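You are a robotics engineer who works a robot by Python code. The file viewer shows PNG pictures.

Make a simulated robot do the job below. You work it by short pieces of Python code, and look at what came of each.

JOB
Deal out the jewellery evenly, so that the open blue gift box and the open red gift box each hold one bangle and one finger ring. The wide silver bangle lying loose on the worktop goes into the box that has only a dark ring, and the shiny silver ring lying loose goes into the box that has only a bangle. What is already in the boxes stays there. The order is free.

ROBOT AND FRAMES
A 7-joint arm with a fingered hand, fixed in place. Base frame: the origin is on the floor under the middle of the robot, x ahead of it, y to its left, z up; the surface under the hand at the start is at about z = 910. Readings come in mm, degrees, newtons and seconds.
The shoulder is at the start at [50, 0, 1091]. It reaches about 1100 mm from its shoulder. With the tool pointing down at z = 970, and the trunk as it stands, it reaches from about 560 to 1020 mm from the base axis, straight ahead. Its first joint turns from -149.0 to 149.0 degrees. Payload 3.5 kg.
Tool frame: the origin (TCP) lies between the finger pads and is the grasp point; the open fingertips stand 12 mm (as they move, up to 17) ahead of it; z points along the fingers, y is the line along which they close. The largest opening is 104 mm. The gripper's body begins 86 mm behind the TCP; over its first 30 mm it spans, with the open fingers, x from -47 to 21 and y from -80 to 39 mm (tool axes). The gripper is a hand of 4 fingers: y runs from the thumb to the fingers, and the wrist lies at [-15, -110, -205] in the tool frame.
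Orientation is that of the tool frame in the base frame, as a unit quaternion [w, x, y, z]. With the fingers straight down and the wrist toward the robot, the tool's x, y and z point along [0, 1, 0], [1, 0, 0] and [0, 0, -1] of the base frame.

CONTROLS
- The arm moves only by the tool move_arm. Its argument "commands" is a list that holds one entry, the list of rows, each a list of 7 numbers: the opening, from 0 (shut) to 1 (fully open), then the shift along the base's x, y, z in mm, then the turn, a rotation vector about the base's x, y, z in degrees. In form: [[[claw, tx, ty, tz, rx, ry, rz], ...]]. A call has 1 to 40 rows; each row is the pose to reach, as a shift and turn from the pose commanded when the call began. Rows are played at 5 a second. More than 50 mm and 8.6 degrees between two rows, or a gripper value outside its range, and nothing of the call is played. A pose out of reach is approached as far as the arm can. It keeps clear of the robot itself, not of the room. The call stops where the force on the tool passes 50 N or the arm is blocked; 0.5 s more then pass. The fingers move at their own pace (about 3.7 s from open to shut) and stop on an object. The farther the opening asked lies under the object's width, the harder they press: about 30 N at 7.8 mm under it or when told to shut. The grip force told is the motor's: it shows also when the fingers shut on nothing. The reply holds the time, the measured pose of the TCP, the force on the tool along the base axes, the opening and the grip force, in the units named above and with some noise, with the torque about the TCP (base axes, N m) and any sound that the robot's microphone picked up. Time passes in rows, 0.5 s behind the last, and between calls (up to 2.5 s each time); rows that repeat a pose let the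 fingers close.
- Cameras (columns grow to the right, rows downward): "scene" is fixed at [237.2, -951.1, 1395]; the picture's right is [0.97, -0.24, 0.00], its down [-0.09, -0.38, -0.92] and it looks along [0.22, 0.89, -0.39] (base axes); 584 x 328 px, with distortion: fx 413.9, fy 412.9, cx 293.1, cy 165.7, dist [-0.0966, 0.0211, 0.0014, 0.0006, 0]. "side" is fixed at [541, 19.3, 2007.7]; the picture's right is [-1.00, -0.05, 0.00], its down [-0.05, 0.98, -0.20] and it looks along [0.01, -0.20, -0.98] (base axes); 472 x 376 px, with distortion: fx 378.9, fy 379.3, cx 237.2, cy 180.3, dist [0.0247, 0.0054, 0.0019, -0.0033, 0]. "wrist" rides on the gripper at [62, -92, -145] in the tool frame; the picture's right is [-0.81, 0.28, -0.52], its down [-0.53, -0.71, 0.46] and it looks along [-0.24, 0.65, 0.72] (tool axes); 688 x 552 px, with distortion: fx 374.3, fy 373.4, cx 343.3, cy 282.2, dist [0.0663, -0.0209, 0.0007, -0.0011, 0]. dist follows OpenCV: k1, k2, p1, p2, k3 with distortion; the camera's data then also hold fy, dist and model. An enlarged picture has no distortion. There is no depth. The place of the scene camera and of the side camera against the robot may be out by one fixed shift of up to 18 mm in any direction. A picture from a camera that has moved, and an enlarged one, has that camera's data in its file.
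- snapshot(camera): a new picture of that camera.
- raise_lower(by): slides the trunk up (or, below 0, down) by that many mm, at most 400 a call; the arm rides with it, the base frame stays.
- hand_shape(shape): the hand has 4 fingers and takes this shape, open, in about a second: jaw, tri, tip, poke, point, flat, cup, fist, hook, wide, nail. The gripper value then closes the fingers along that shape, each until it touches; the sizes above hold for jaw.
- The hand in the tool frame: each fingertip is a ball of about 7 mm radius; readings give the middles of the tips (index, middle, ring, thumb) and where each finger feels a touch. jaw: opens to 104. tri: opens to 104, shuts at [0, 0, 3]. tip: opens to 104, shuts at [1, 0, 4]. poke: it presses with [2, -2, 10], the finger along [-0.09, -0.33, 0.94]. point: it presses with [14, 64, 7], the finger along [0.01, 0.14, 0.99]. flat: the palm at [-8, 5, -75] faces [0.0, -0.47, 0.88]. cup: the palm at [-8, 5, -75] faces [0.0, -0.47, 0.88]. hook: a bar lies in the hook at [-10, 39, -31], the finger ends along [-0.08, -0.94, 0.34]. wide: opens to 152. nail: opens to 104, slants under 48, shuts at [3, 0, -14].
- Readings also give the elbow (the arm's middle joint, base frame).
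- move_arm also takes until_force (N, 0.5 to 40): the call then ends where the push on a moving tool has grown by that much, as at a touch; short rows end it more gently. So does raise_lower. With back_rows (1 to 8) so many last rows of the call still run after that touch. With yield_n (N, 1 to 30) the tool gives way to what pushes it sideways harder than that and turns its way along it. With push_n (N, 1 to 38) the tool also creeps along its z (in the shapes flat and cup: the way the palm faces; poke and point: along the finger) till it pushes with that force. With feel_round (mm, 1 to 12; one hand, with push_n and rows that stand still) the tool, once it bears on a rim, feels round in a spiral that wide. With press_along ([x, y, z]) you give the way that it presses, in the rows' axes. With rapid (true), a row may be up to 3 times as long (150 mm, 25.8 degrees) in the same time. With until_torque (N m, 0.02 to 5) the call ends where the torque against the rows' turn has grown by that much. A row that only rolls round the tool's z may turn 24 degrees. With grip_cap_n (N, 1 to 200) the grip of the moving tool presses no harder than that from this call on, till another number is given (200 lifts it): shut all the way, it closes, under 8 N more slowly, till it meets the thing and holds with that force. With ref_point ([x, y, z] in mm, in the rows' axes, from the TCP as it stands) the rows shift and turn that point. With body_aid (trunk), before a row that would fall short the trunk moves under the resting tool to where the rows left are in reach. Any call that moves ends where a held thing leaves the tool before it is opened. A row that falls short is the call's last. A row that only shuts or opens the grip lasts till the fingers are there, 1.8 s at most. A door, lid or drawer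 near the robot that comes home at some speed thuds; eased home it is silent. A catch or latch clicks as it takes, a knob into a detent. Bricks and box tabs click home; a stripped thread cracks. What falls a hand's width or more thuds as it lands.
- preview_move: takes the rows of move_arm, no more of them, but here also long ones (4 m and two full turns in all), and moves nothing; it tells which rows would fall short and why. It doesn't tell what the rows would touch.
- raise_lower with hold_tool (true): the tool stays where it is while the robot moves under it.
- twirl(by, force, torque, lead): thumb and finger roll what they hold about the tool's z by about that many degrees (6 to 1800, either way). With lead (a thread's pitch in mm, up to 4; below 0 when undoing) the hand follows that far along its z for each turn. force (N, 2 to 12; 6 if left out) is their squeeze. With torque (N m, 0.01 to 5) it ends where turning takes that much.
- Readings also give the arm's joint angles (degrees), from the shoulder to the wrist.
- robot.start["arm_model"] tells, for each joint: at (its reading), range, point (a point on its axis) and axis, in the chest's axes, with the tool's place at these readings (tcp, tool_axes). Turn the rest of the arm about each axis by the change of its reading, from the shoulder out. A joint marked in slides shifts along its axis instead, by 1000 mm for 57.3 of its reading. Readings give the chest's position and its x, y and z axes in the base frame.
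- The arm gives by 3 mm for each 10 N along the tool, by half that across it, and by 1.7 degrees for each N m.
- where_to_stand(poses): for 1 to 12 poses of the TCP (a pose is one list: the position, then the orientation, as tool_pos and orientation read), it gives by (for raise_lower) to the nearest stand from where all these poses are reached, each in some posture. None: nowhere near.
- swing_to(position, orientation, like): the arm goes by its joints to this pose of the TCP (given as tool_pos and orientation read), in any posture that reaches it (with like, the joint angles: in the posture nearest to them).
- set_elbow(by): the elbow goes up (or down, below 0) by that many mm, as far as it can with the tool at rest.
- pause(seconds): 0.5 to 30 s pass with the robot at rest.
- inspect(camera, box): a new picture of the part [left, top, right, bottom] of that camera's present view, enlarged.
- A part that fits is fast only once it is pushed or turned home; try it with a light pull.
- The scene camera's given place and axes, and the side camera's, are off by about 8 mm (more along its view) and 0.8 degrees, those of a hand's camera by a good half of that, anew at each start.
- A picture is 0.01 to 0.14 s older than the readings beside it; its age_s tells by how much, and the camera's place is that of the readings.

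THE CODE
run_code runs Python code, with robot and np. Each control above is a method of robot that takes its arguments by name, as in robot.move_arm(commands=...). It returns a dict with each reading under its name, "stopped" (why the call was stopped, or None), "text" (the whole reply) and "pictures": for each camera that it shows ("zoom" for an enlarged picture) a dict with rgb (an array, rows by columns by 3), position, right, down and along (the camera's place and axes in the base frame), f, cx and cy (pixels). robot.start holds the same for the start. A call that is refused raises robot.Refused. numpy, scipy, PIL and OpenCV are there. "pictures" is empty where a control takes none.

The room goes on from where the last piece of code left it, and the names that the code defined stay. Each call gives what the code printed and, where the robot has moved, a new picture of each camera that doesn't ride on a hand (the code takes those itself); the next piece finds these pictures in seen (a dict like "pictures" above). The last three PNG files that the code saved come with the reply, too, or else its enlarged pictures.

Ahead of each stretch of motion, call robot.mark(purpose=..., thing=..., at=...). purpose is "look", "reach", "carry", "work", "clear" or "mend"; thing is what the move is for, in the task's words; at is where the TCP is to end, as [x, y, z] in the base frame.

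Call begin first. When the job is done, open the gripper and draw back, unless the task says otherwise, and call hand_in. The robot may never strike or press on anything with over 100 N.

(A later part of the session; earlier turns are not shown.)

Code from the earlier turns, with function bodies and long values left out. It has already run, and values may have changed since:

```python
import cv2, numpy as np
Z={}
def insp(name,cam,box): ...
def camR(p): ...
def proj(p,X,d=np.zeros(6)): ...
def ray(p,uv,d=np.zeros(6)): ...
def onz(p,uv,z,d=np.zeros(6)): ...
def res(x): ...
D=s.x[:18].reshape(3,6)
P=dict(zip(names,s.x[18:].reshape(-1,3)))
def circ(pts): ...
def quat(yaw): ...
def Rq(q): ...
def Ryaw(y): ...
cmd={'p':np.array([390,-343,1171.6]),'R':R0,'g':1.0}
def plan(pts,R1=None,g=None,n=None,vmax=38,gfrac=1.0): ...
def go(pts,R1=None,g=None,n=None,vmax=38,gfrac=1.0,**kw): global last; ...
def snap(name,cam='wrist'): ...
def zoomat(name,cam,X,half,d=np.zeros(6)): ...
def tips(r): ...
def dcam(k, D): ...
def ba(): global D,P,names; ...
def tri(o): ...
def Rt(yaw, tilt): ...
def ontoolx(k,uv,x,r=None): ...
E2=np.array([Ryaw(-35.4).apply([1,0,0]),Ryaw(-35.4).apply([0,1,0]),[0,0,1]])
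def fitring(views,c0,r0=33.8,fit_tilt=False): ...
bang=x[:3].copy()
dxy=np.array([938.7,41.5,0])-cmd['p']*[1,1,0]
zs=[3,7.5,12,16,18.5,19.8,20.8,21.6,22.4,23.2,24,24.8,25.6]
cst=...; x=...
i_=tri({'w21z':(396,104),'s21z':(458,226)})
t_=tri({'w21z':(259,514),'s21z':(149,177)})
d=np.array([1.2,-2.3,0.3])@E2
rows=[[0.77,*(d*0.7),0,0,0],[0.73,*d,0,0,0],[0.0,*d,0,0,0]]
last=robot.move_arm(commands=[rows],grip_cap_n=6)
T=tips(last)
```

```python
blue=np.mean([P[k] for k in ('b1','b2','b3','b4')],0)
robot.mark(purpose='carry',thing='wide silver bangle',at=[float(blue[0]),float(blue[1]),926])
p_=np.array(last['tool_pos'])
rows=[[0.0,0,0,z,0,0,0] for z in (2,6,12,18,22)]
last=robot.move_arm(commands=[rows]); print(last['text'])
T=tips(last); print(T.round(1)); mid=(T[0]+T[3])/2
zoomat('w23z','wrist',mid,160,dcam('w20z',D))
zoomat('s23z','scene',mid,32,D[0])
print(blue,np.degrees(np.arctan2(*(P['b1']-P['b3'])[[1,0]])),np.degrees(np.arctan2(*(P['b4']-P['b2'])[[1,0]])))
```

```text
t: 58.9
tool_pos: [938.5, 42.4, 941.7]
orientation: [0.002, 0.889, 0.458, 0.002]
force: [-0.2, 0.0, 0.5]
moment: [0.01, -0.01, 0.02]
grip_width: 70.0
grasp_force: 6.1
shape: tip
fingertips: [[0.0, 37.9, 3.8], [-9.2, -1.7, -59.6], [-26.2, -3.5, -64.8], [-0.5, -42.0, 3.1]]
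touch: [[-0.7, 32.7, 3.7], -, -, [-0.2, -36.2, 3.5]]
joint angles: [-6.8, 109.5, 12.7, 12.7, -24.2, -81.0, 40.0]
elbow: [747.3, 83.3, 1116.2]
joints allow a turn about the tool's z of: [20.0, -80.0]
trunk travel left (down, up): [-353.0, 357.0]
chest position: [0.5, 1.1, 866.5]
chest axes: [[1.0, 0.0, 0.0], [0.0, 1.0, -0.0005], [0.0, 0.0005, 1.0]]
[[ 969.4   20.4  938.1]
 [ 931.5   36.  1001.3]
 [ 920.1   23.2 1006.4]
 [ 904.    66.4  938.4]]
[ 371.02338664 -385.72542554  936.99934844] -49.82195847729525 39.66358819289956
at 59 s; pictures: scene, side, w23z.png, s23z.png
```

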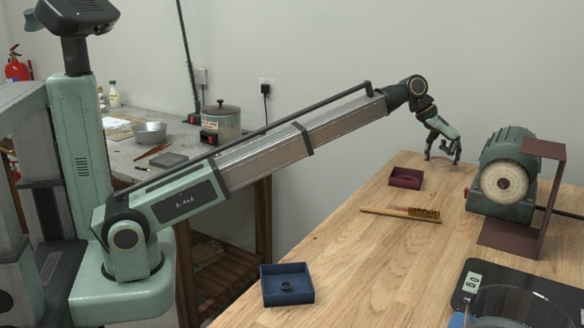

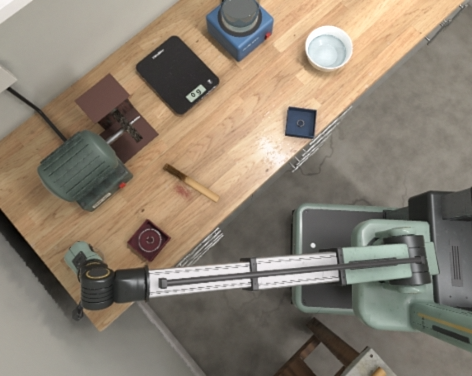

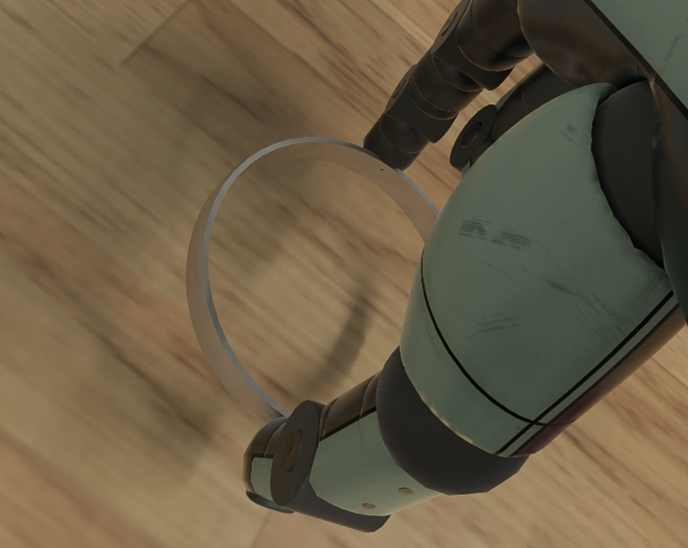

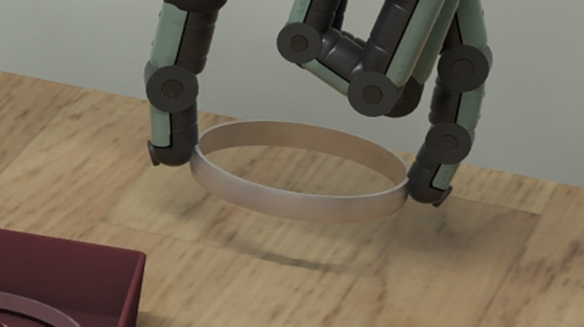

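```python
cmd['p']=np.array(last['tool_pos']); cmd['g']=0.0
E3=np.array([Ryaw(-50).apply([1,0,0]),Ryaw(-50).apply([0,1,0]),[0,0,1]])
tg=blue*[1,1,0]+np.array([0,2.5,957])@E3
way=[[895,12,968],[650,-172,982],[430,-341,974],tg]
rows,_=plan(way,Rt(-50,0),vmax=46); pv=robot.preview_move(commands=[rows])['text']; print(len(rows),pv)
rows2,_=plan(way+[tg-[0,0,36]],Rt(-50,0),vmax=46); print(robot.preview_move(commands=[rows2])['text'])
if 'every row' in pv:
    go(way,Rt(-50,0),vmax=46)
    T=tips(last); print(T.round(1)); mid=(T[0]+T[3])/2
    zoomat('w24z','wrist',blue,210,dcam('w13z',D))
    zoomat('s24z','scene',blue+[0,0,12],70,D[0])
    zoomat('t24z','side',blue,30,D[1])
```

```text
25 every row is in reach
fingertips at the last pose, as now bent (base frame): [[397.0, -417.0, 954.0], [364.0, -392.0, 1017.0], [350.0, -402.0, 1023.0], [346.0, -356.0, 955.0]]
every row is in reach
fingertips at the last pose, as now bent (base frame): [[397.0, -417.0, 918.0], [364.0, -392.0, 981.0], [350.0, -402.0, 987.0], [346.0, -356.0, 919.0]]
t: 64.8
tool_pos: [371.7, -387.6, 957.5]
orientation: [-0.001, 0.939, 0.343, 0.001]
force: [-0.2, 0.6, 0.0]
moment: [-0.01, 0.02, -0.03]
grip_width: 68.4
grasp_force: 6.0
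shape: tip
fingertips: [[1.0, 38.0, 4.6], [-9.2, -1.7, -59.6], [-26.2, -3.5, -64.8], [-0.5, -42.0, 3.1]]
touch: [[1.9, 32.8, 3.9], -, -, [0.5, -35.5, 4.0]]
joint angles: [52.6, 126.8, 2.7, 2.7, 1.8, -89.9, -2.2]
elbow: [240.8, -249.1, 1104.0]
joints allow a turn about the tool's z of: [70.0, -50.0]
trunk travel left (down, up): [-353.0, 357.0]
chest position: [-0.1, 0.1, 867.5]
chest axes: [[1.0, 0.0, 0.0007], [0.0, 1.0, 0.0001], [-0.0007, -0.0001, 1.0]]
[[ 397.  -416.   952.9]
 [ 363.5 -392.4 1017.1]
 [ 349.3 -402.  1022.2]
 [ 344.2 -355.8  954.4]]
at 65 s; pictures: scene, side, w24z.png, s24z.png, t24z.png
```

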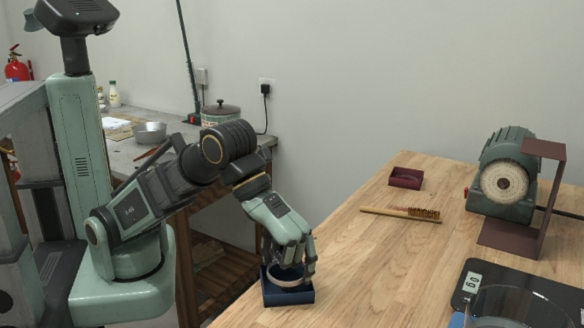

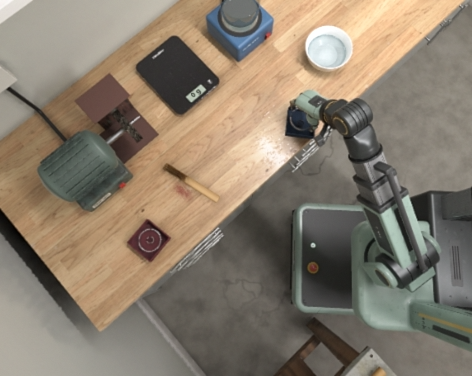

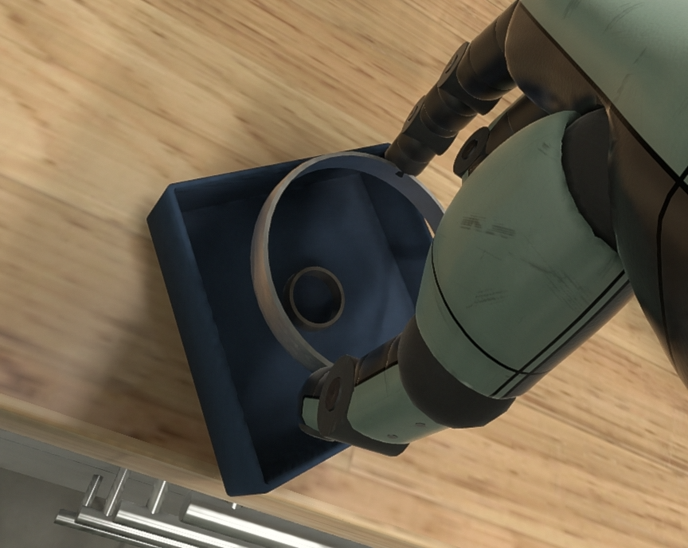

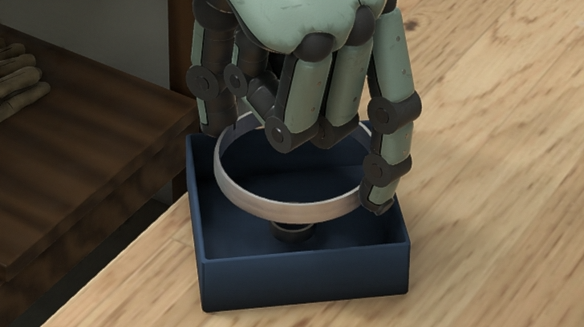

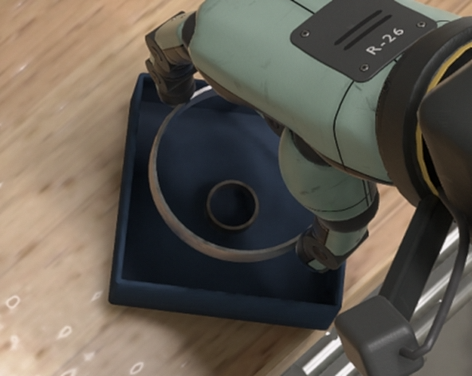

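```python
x,cst=fitring({'w24z':[(268,250),(277,202),(305,166),(345,153),(385,161),(425,190),(280,305),(315,352)],
 's24z':[(217,152),(230,179),(262,198),(297,204),(335,198),(358,187),(232,128)],
 't24z':[(158,165),(168,128),(200,95),(167,205),(200,239),(250,251),(290,241)]},mid+[0,0,3],fit_tilt=True)
print(x.round(3),cst)
bb={'b1':tri({'s24z':(410,243),'t24z':(139,74),'w24z':(390,143)}),
    'b2':onz(Z['s24z'],(201,261),937,D[0]),
    'b3':tri({'s24z':(186,134),'w24z':(265,492)}),
    'b4':tri({'w24z':(170,184),'t24z':(116,282)})}
print(bb)
dk=tri({'w24z':(316.5,297),'t24z':(232,205)}); print(dk)
i_=tri({'w24z':(408,156),'s24z':(375,197),'t24z':(177,88)}); t_=tri({'w24z':(333,399),'s24z':(217,121),'t24z':(317,246)})
cb=(bb['b1']+bb['b3'])/2; print(cb,(bb['b2']+bb['b4'])/2)
print(((np.array([x[:3],i_,t_,dk,*bb.values()])-cb)@E3.T).round(1))
zoomat('w24a','wrist',(t_+bb['b3'])/2,70,dcam('w24z',D))
zoomat('t24a','side',t_,12,D[1])
zoomat('s24a','scene',i_,30,D[0])
```

```text
[ 3.72262e+02 -3.87411e+02  9.55759e+02  3.30600e+01  1.60000e-02
  4.00000e-03] 38.05311564037001
{'b1': array([ 409.80952218, -430.76710914,  936.83610053]), 'b2': array([ 325.30995088, -423.57650092,  937.        ]), 'b3': array([ 332.31210285, -339.77421818,  936.79418755]), 'b4': array([ 416.83400864, -347.15201523,  936.79272895])}
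[ 370.70677234 -386.28215817  918.41090872]
[ 371.06081251 -385.27066366  936.81514404] [ 371.07197976 -385.36425808  936.89636448]
[[ -0.5   2.4  18.9]
 [ -1.4  43.4  16.8]
 [ -3.  -38.2  17.9]
 [ -0.9   0.5 -18.4]
 [  0.4  59.8   0. ]
 [-59.7  -0.1   0.2]
 [ -0.4 -59.8  -0. ]
 [ 59.6   0.2  -0. ]]
at 65 s; pictures: w24a.png, t24a.png, s24a.png
```

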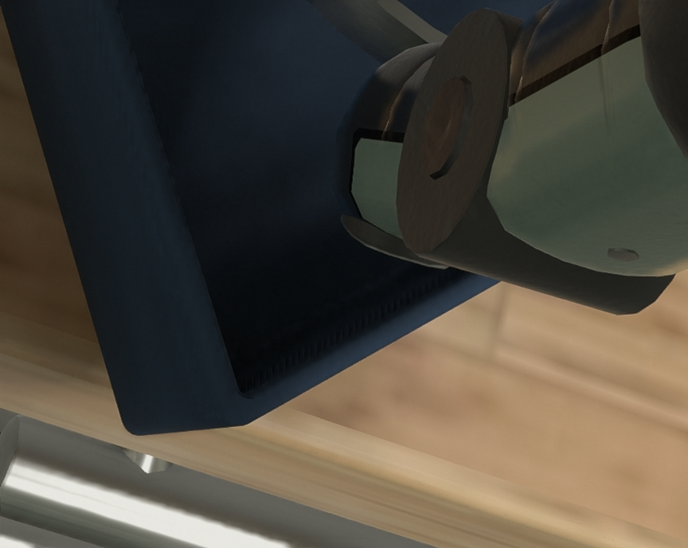

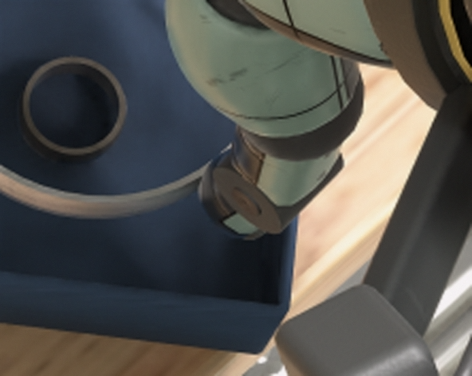

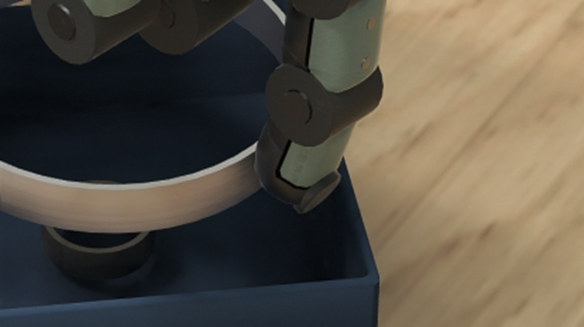

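```python
r23={'tool_pos':[938.5,42.4,941.7],'orientation':[0.002,0.889,0.458,0.002]}
for n_,uv,xx in [('itip',(427,186),0),('DIP',(449,143),-9),('DIP out',(470,146),-9),('DIP low',(449,164),-9),('DIP out far',(472,142),5),('inail',(437,207),-4),('inail top',(453,188),0),('iback',(457,165),0),
                 ('ttip',(175,148),0),('IP',(172,89),-9),('IP out',(146,88),-9),('IP low',(172,112),-9),('tnail',(148,146),-4),('tnail low',(154,165),-4),('tback',(150,115),-3),('bL',(196,146),0),('bR',(410,177),0)]:
    print(n_,ontoolx('s23z',uv,xx,r23))
def tritool(obs_):
    A=np.zeros((3,3)); b=np.zeros(3)
    for k,uv,r in obs_:
        R=Rq(r['orientation']); o,v=ray(Z[k],uv,dcam(k,D)); o=R.inv().apply(o-np.array(r['tool_pos'])); v=R.inv().apply(v); v/=np.linalg.norm(v)
        M=np.eye(3)-np.outer(v,v); A+=M; b+=M@o
    return np.linalg.solve(A,b).round(1)
print('DIP -x face',tritool([('s23z',(449,143),r23),('s24a',(297,107),last)]))
print('itip',tritool([('s23z',(427,186),r23),('s24a',(292,168),last)]))
print('thumb IP -x',tritool([('s23z',(172,89),r23),('s24z',(200,82),last)]))
print('thumb IP +x',tritool([('w24a',(449,125),last),('t24a',(246,201),last)]))
print('DIP +x',tritool([('w24z',(411,116),last),('t24z',(157,73),last)]))
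print('inner corner',((onz(Z['w24a'],(243,396),936.8,dcam('w24a',D))-cb)@E3.T).round(1),((onz(Z['s24a'],(369,273),936.8,D[0])-cb)@E3.T).round(1))
print('floor',[((onz(Z['w24z'],(363,175),z,dcam('w24z',D))-cb)@E3.T).round(1) for z in (912,914,916)])
print((np.array(last['tool_pos'])-cb)@E3.T)
```

```text
itip [ 0.  39.4  3.9]
DIP [ -9.   43.5 -15.4]
DIP out [ -9.   49.9 -15.3]
DIP low [-9.  44.6 -8.1]
DIP out far [  5.   50.7 -11.7]
inail [-4.  43.4  9.2]
inail top [ 0.  47.3  3.3]
iback [ 0.  47.3 -4.9]
ttip [  0.  -40.9   3.3]
IP [ -9.  -44.2 -20.7]
IP out [ -9.  -52.5 -19.8]
IP low [ -9.  -43.2 -12.6]
tnail [ -4.  -49.5   2.5]
tnail low [ -4.  -46.7   9. ]
tback [ -3.  -50.3  -8.3]
bL [  0.  -34.4   1.6]
bR [ 0.  33.7  1.6]
DIP -x face [ -4.7  44.  -13.3]
itip [ 0.6 39.8  4.7]
thumb IP -x [ -9.7 -44.  -20.6]
thumb IP +x [  5.8 -45.  -14.5]
DIP +x [ 7.6 46.4 -9.3]
inner corner [ -0.  -58.2  -0. ] [ 1.  57.9 -0. ]
floor [array([ -2.4,  58.9, -24.8]), array([ -1.8,  57.4, -22.8]), array([ -1.1,  55.9, -20.8])]
[-1.00762251  2.19523696 20.68485596]
at 65 s; pictures: none, as the robot has not moved
```

```python
dxy=np.array([1.5,-3.0,0])@E3
zs=[2,5,9,13,17,21,24.5,27,28.7,30,31,31.8,32.6,33.3,34]
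rows=[[0.0,dxy[0]*min(1,z/5),dxy[1]*min(1,z/5),-z,0,0,-1.3*min(1,z/5)] for z in zs]
last=robot.move_arm(commands=[rows],until_force=2.0); print(last['text'])
T=tips(last); print(T.round(1)); print((np.array(last['tool_pos'])-cb)@E3.T)
zoomat('w25z','wrist',blue,210,dcam('w24z',D))
zoomat('s25z','scene',blue,55,D[0])
zoomat('t25z','side',blue,26,D[1])
```

```text
t: 68.5
tool_pos: [372.6, -384.8, 926.5]
orientation: [0.002, 0.943, 0.334, 0.003]
force: [0.5, 0.0, 2.0]
moment: [-0.1, -0.02, 0.0]
grip_width: 64.9
grasp_force: 6.5
shape: tip
fingertips: [[-0.6, 37.6, 4.1], [-9.2, -1.7, -59.6], [-26.2, -3.5, -64.8], [0.9, -42.0, 2.6]]
touch: [[1.3, 35.4, 6.6], -, -, [0.7, -36.3, 2.6]]
joint angles: [52.0, 123.9, 2.1, 2.1, 0.8, -86.8, -0.8]
elbow: [240.6, -242.0, 1075.2]
joints allow a turn about the tool's z of: [80.0, -50.0]
trunk travel left (down, up): [-353.0, 357.0]
chest position: [-0.2, 0.2, 867.5]
chest axes: [[1.0, 0.0, 0.0008], [0.0, 1.0, 0.0], [-0.0008, 0.0, 1.0]]
stopped in row 15: the force on the tool changed by as much as was asked; the commanded pose now lies on the row's line, as far along as the tool got
[[ 395.8 -414.4  922.6]
 [ 364.  -389.2  986. ]
 [ 349.6 -398.5  991.2]
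 [ 346.9 -351.6  923.7]]
[  1.48162279   0.62882136 -10.31514404]
at 68 s; pictures: scene, side, w25z.png, s25z.png, t25z.png
```

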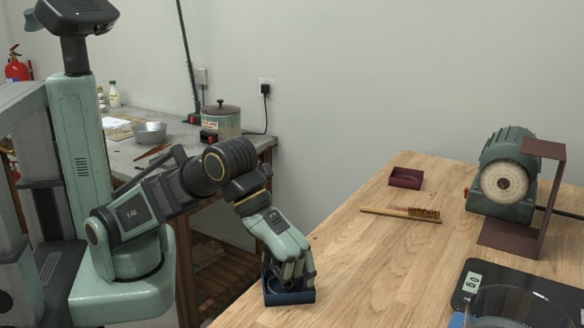

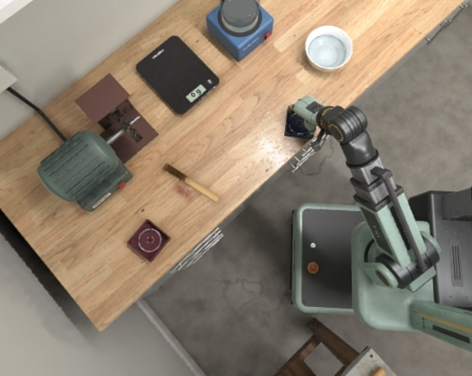

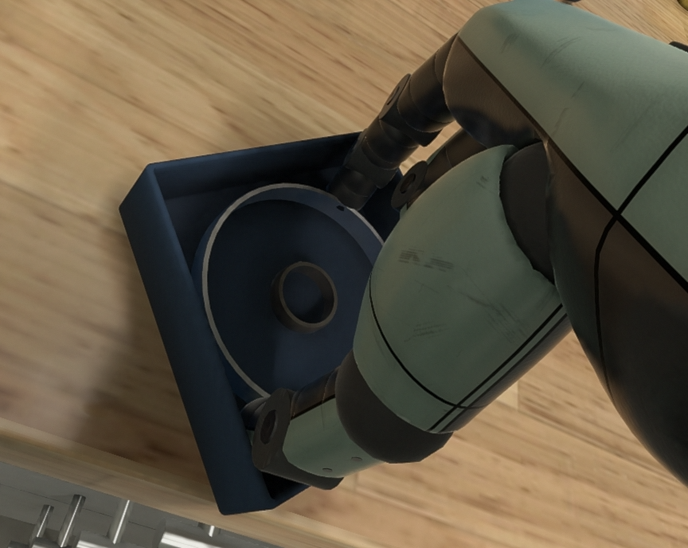

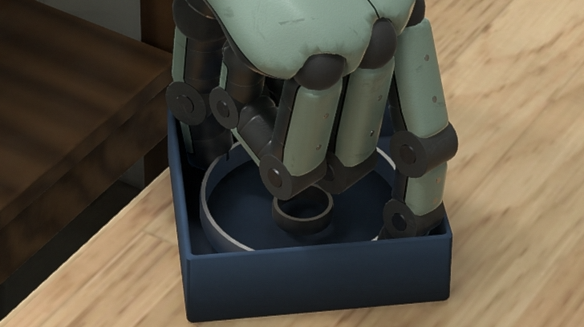

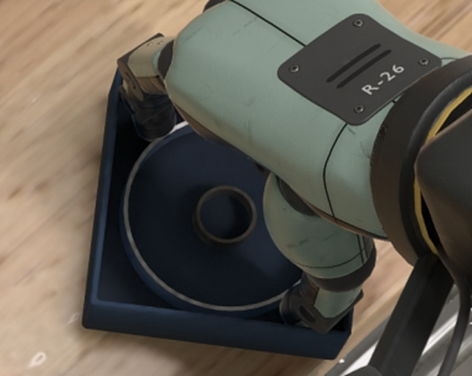

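```python
robot.mark(purpose='clear',thing='wide silver bangle',at=[375,-385,1040])
last=robot.move_arm(commands=[[[0.668,0,0,0,0,0,0]]]); print(last['text'])
zoomat('w26z','wrist',blue,210,dcam('w24z',D))
zoomat('s26z','scene',blue,55,D[0])
zoomat('t26z','side',blue,26,D[1])
```

```text
t: 69.8
tool_pos: [372.6, -384.9, 926.6]
orientation: [0.001, 0.943, 0.334, 0.002]
force: [0.4, 0.4, 0.9]
mean force: [-0.13, 0.36, 1.14]
moment: [-0.06, -0.04, 0.01]
grip_width: 68.6
grasp_force: 0.0
shape: tip
fingertips: [[0.2, 38.4, 3.4], [-9.2, -1.7, -59.6], [-26.2, -3.5, -64.8], [0.2, -42.6, 3.4]]
touch: [[1.8, 39.5, 8.5], -, -, [0.7, -49.0, -8.1]]
joint angles: [52.0, 123.9, 2.1, 2.1, 0.8, -86.8, -0.8]
elbow: [240.6, -242.0, 1075.2]
joints allow a turn about the tool's z of: [80.0, -50.0]
trunk travel left (down, up): [-353.0, 357.0]
chest position: [-0.2, 0.2, 867.5]
chest axes: [[1.0, 0.0, 0.0008], [0.0, 1.0, 0.0], [-0.0008, 0.0, 1.0]]
at 70 s; pictures: scene, side, w26z.png, s26z.png, t26z.png
```

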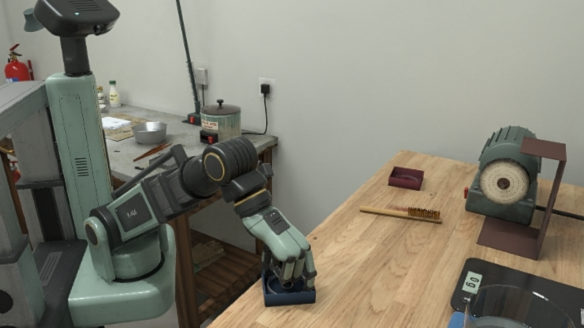

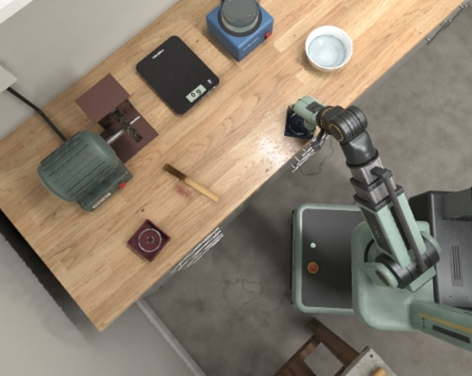

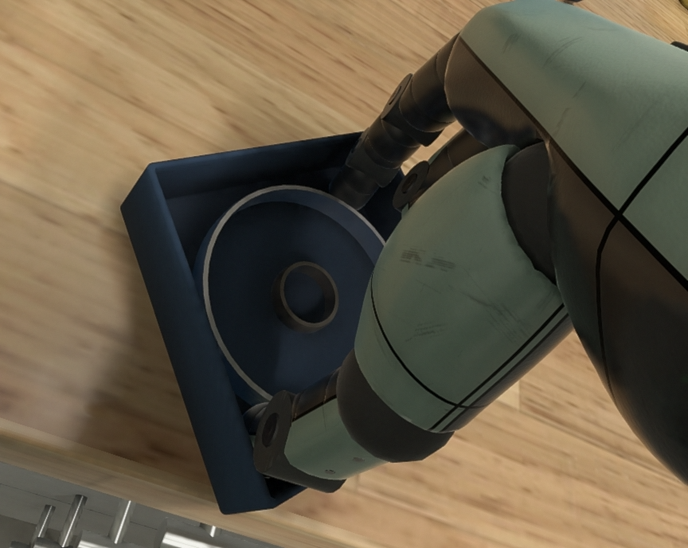

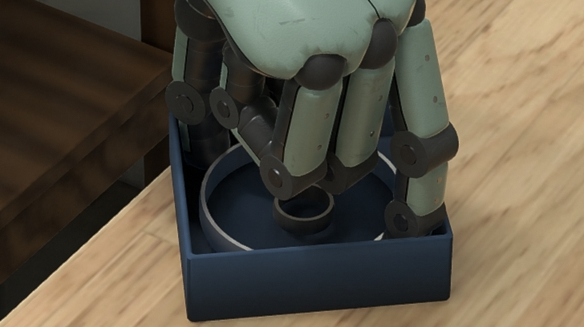

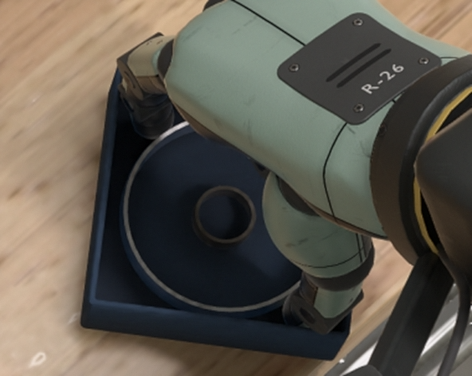

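```python
rows=[[0.668,*(np.array([0,a,z])@E3),0,0,0] for a,z in [(0.1,1.5),(0.3,4),(0.6,8),(1.0,13)]]
last=robot.move_arm(commands=[rows]); print(last['text'])
zoomat('w27z','wrist',blue,210,dcam('w24z',D))
zoomat('s27z','scene',blue,55,D[0])
```

```text
t: 71.5
tool_pos: [373.7, -385.7, 937.2]
orientation: [-0.001, 0.942, 0.334, 0.002]
force: [0.0, 0.3, -0.6]
moment: [-0.03, 0.01, -0.01]
grip_width: 69.7
grasp_force: 0.0
shape: tip
fingertips: [[0.2, 38.4, 3.4], [-9.2, -1.7, -59.6], [-26.2, -3.5, -64.8], [0.1, -43.1, 3.0]]
touch: [[2.8, 49.5, -9.9], -, -, [0.2, -51.5, -9.8]]
joint angles: [52.1, 125.0, 2.3, 2.3, 0.8, -88.0, -0.8]
elbow: [241.1, -243.7, 1086.6]
joints allow a turn about the tool's z of: [80.0, -60.0]
trunk travel left (down, up): [-353.0, 357.0]
chest position: [-0.1, 0.1, 867.5]
chest axes: [[1.0, 0.0, 0.0007], [0.0, 1.0, 0.0001], [-0.0007, -0.0001, 1.0]]
at 71 s; pictures: scene, side, w27z.png, s27z.png
```

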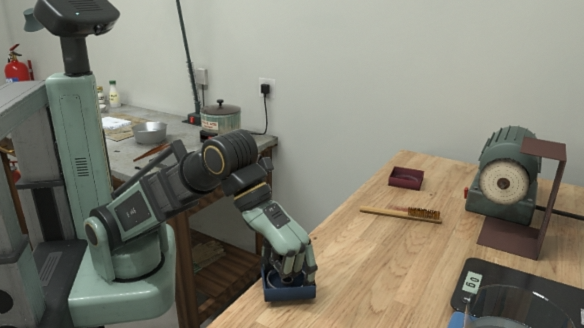

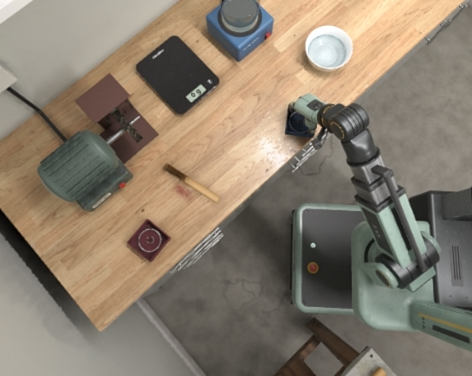

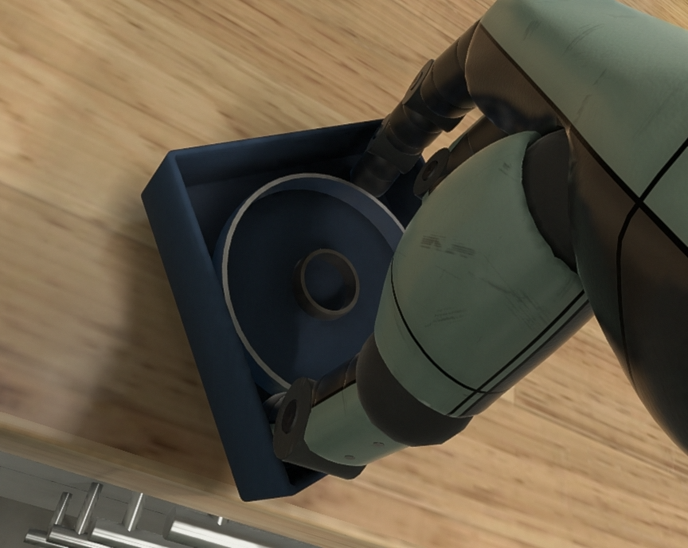

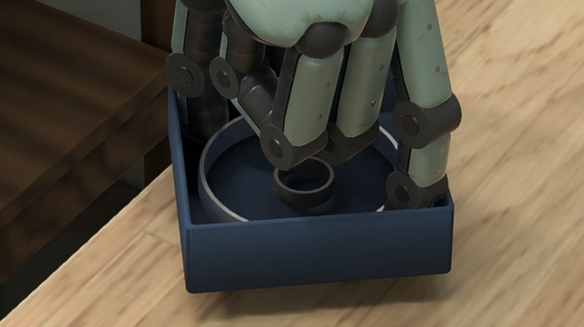

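```python
robot.mark(purpose='mend',thing='blue gift box',at=[372.6,-384.9,927])
rows=[[0.668,*(np.array([0,-a,-z])@E3),0,0,0] for a,z in [(0.3,2.5),(0.7,5.5),(1.0,8),(1.2,9.5),(1.2,10.5),(1.2,11.3),(1.2,12),(1.2,12.6)]]
last=robot.move_arm(commands=[rows],until_force=1.8); print(last['text'])
zoomat('s28z','scene',blue,55,D[0])
if last['tool_pos'][2]<928.3:
    last=robot.move_arm(commands=[[[0.0,0,0,0,0,0,0]]],grip_cap_n=4); print(last['text'])
zoomat('w29z','wrist',blue,210,dcam('w24z',D))
zoomat('s29z','scene',blue,55,D[0])
```

```text
t: 73.7
tool_pos: [371.2, -384.7, 926.4]
orientation: [0.001, 0.942, 0.335, 0.002]
force: [-0.2, 1.2, 0.8]
moment: [-0.04, -0.07, 0.0]
grip_width: 68.2
grasp_force: 0.6
shape: tip
fingertips: [[0.2, 38.4, 3.4], [-9.8, -4.0, -48.9], [-25.5, -7.5, -57.6], [0.5, -43.8, 3.5]]
touch: [[5.7, 48.2, -8.9], -, -, [-0.2, -37.8, 2.6]]
joint angles: [52.0, 124.1, 2.1, 2.1, 0.8, -87.0, -0.8]
elbow: [243.1, -244.0, 1077.5]
joints allow a turn about the tool's z of: [80.0, -50.0]
trunk travel left (down, up): [-353.0, 357.0]
chest position: [-0.2, 0.2, 867.5]
chest axes: [[1.0, 0.0, 0.0008], [0.0, 1.0, 0.0], [-0.0008, 0.0, 1.0]]
t: 74.6
tool_pos: [371.3, -384.8, 926.2]
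orientation: [0.0, 0.942, 0.335, 0.002]
force: [0.0, 0.8, -0.3]
mean force: [-0.71, -0.08, 0.4]
moment: [-0.03, -0.04, -0.05]
grip_width: 65.4
grasp_force: 3.8
shape: tip
fingertips: [[0.1, 37.3, 4.1], [-8.6, -4.1, -53.3], [-25.9, -6.4, -61.7], [-0.1, -42.1, 2.9]]
touch: [[-0.2, 32.4, 3.3], -, -, [0.4, -36.9, 3.1]]
joint angles: [52.0, 124.1, 2.1, 2.1, 0.8, -87.0, -0.8]
elbow: [243.1, -244.0, 1077.5]
joints allow a turn about the tool's z of: [80.0, -50.0]
trunk travel left (down, up): [-353.0, 357.0]
chest position: [-0.2, 0.1, 867.5]
chest axes: [[1.0, 0.0, 0.0008], [0.0, 1.0, 0.0001], [-0.0008, -0.0001, 1.0]]
at 75 s; pictures: scene, side, s28z.png, w29z.png, s29z.png
```

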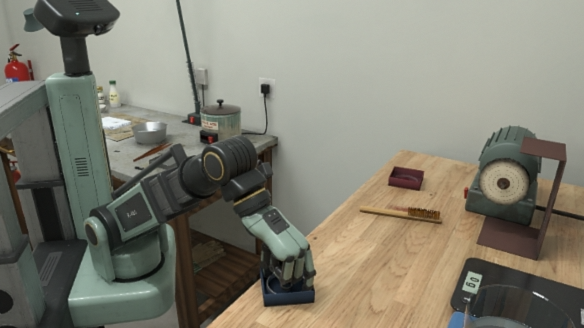

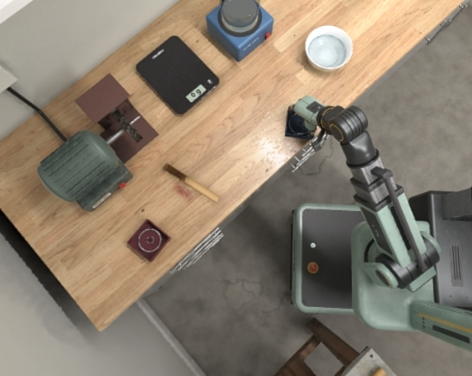

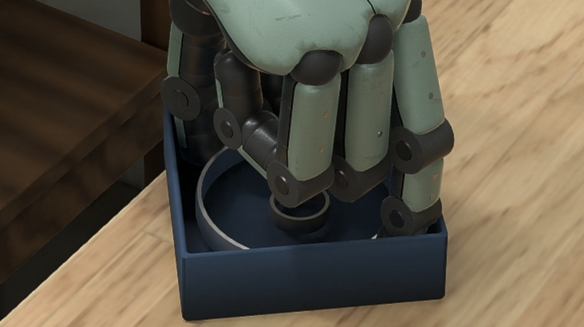

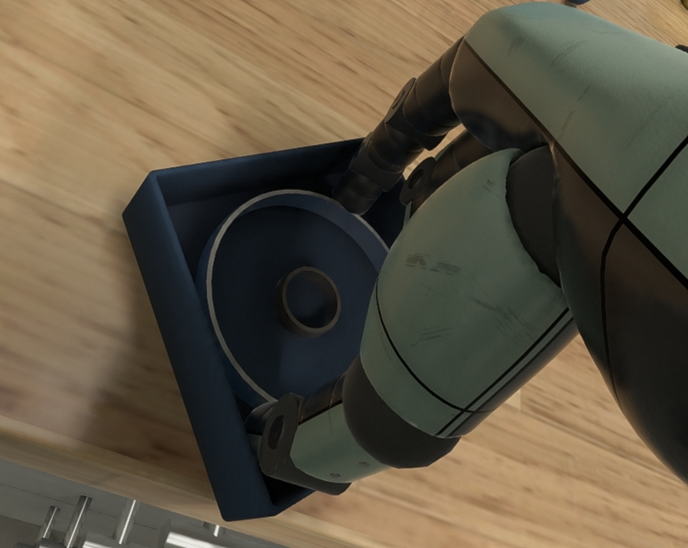

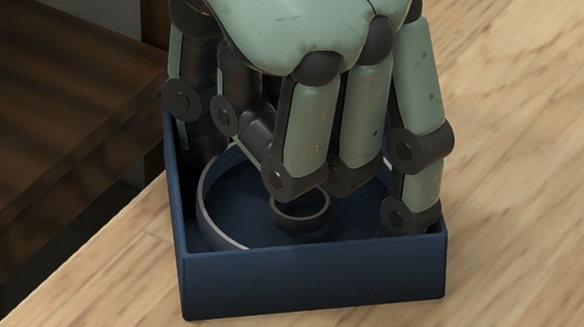

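```python
robot.mark(purpose='mend',thing='wide silver bangle',at=[372,-385.5,934.5])
rows=[[g,*(np.array([0,a,z])@E3),0,0,0] for g,a,z in [(0,0.0,2.5),(0,0.3,6.5),(0,0.7,9.3),(0.66,0.7,9.3)]]
last=robot.move_arm(commands=[rows]); print(last['text'])
zoomat('w30z','wrist',blue,210,dcam('w24z',D))
zoomat('s30z','scene',blue,55,D[0])
```

```text
t: 76.1
tool_pos: [370.8, -386.0, 936.2]
orientation: [-0.001, 0.942, 0.334, 0.002]
force: [0.6, 0.3, 0.4]
moment: [0.02, 0.0, 0.01]
grip_width: 68.3
grasp_force: 0.0
shape: tip
fingertips: [[0.2, 41.1, 3.7], [-9.2, -3.9, -52.6], [-25.4, -5.6, -59.8], [0.4, -42.6, 2.9]]
joint angles: [52.0, 124.9, 2.2, 2.2, 0.8, -87.9, -0.8]
elbow: [240.7, -245.4, 1085.6]
joints allow a turn about the tool's z of: [80.0, -50.0]
trunk travel left (down, up): [-353.0, 357.0]
chest position: [-0.2, 0.1, 867.5]
chest axes: [[1.0, 0.0, 0.0008], [0.0, 1.0, 0.0001], [-0.0008, -0.0001, 1.0]]
at 76 s; pictures: scene, side, w30z.png, s30z.png
```

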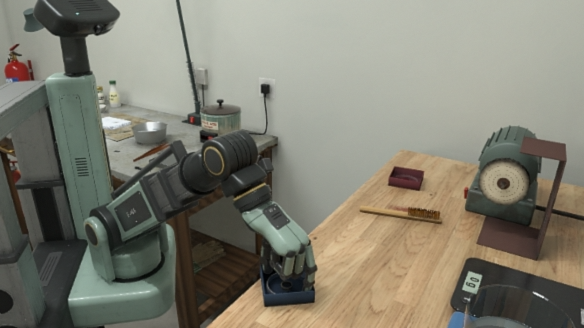

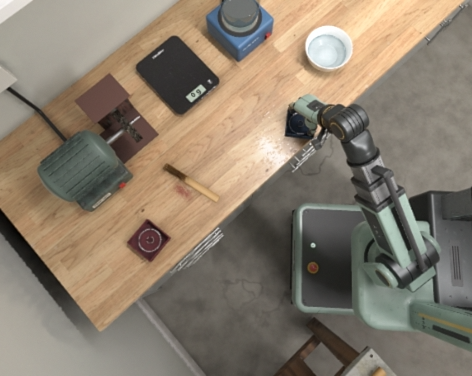

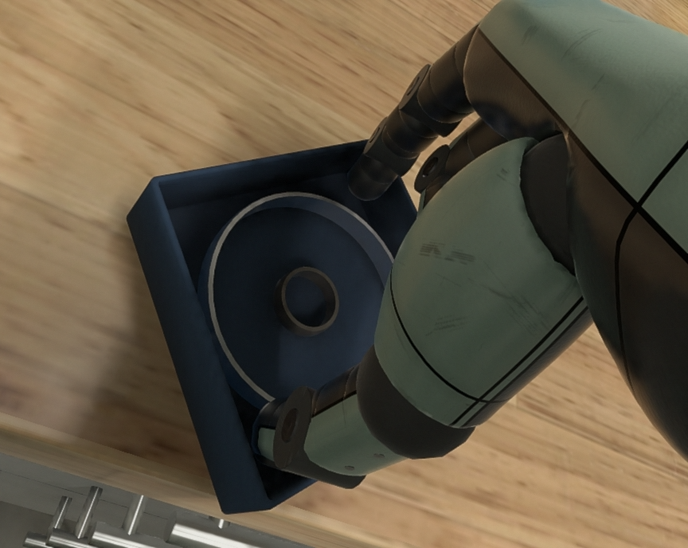

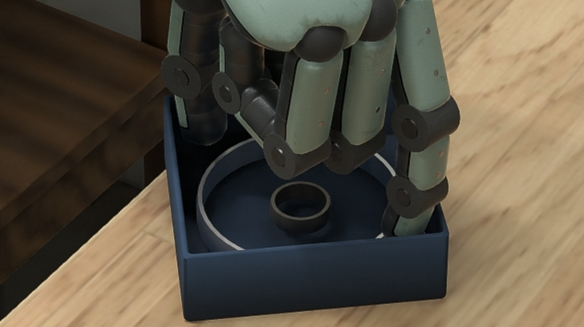

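```python
robot.mark(purpose='clear',thing='wide silver bangle',at=[371,-386,1061])
rows=[[g,0,0,z,0,0,0] for g,z in [(0.66,3),(0.66,9),(0.66,18),(0.66,32),(0.66,52),(0.75,76),(0.87,99),(1.0,117),(1.0,125)]]
print(robot.preview_move(commands=[rows])['text'])
last=robot.move_arm(commands=[rows]); print(last['text'])
insp('f_blue','side',[250,95,330,170]); insp('f_sblue','scene',[245,235,345,315]); insp('f_red','side',[70,205,180,290])
```

```text
every row is in reach
fingertips at the last pose, as now bent (base frame): [[398.0, -417.0, 1057.0], [363.0, -388.0, 1114.0], [349.0, -396.0, 1121.0], [345.0, -352.0, 1058.0]]
t: 78.4
tool_pos: [372.1, -384.2, 1060.7]
orientation: [0.0, 0.942, 0.334, 0.002]
force: [0.0, 0.6, -1.2]
moment: [-0.01, 0.0, -0.02]
grip_width: 98.4
grasp_force: 0.1
shape: tip
fingertips: [[0.0, 57.6, 2.5], [-9.3, -4.6, -47.2], [-24.2, -7.1, -55.8], [0.9, -59.1, 2.5]]
joint angles: [52.0, 135.4, 4.6, 4.6, 0.8, -98.4, -0.6]
elbow: [246.5, -255.9, 1193.7]
joints allow a turn about the tool's z of: [60.0, -60.0]
trunk travel left (down, up): [-353.0, 357.0]
chest position: [-0.1, 0.1, 867.5]
chest axes: [[1.0, 0.0, 0.0007], [0.0, 1.0, 0.0001], [-0.0007, -0.0001, 1.0]]
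f_blue (376, 472, 3) {'position': array([ 541. ,   19.3, 2007.7]), 'right': array([-0.9989, -0.0473,  0.    ]), 'down': array([-0.0464,  0.9792, -0.1977]), 'along': array([ 0.0094, -0.1975, -0.9803]), 'f': 1902.2, 'cx': -29.5, 'cy': 427.9, 'age_s': 0.045}
f_sblue (327, 584, 3) {'position': array([ 237.2, -951.1, 1395. ]), 'right': array([ 0.9712, -0.2383,  0.    ]), 'down': array([-0.0933, -0.3805, -0.9201]), 'along': array([ 0.2192,  0.8936, -0.3918]), 'f': 1654.1, 'cx': 284.4, 'cy': -278.2, 'age_s': 0.045}
f_red (376, 472, 3) {'position': array([ 541. ,   19.3, 2007.7]), 'right': array([-0.9989, -0.0473,  0.    ]), 'down': array([-0.0464,  0.9792, -0.1977]), 'along': array([ 0.0094, -0.1975, -0.9803]), 'f': 1642.8, 'cx': 718.1, 'cy': -101.1, 'age_s': 0.045}
at 78 s; pictures: scene, side, f_blue.png, f_sblue.png, f_red.png
```

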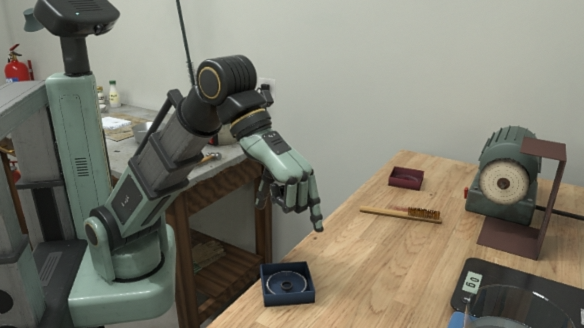

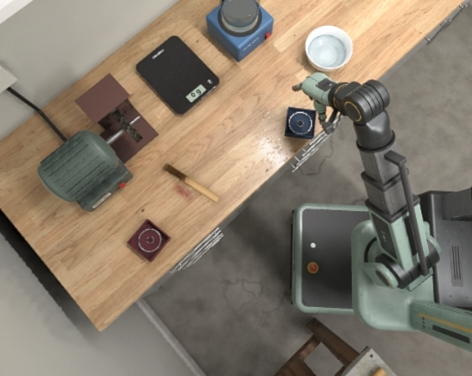

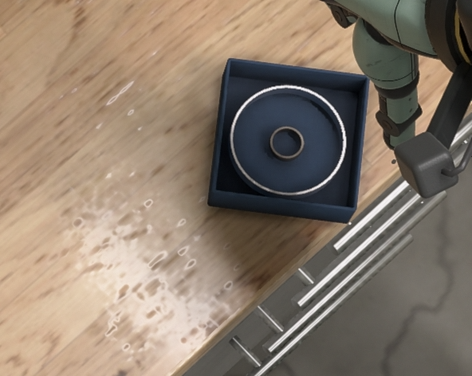

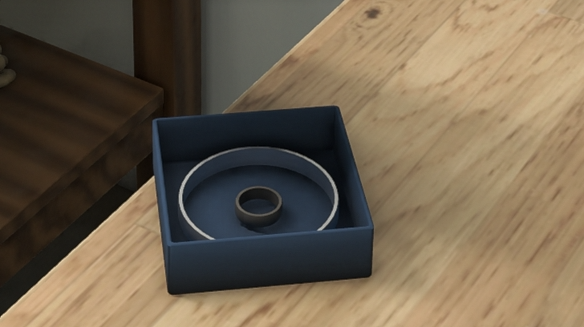

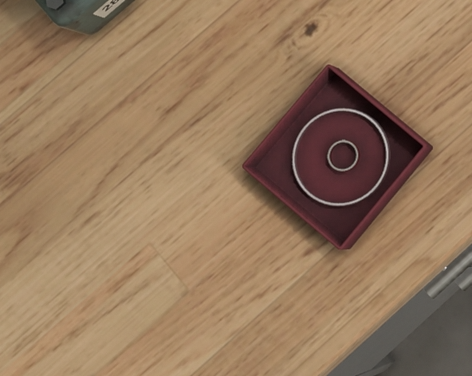

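Request:
hand_in()

```text
Handed in.
```

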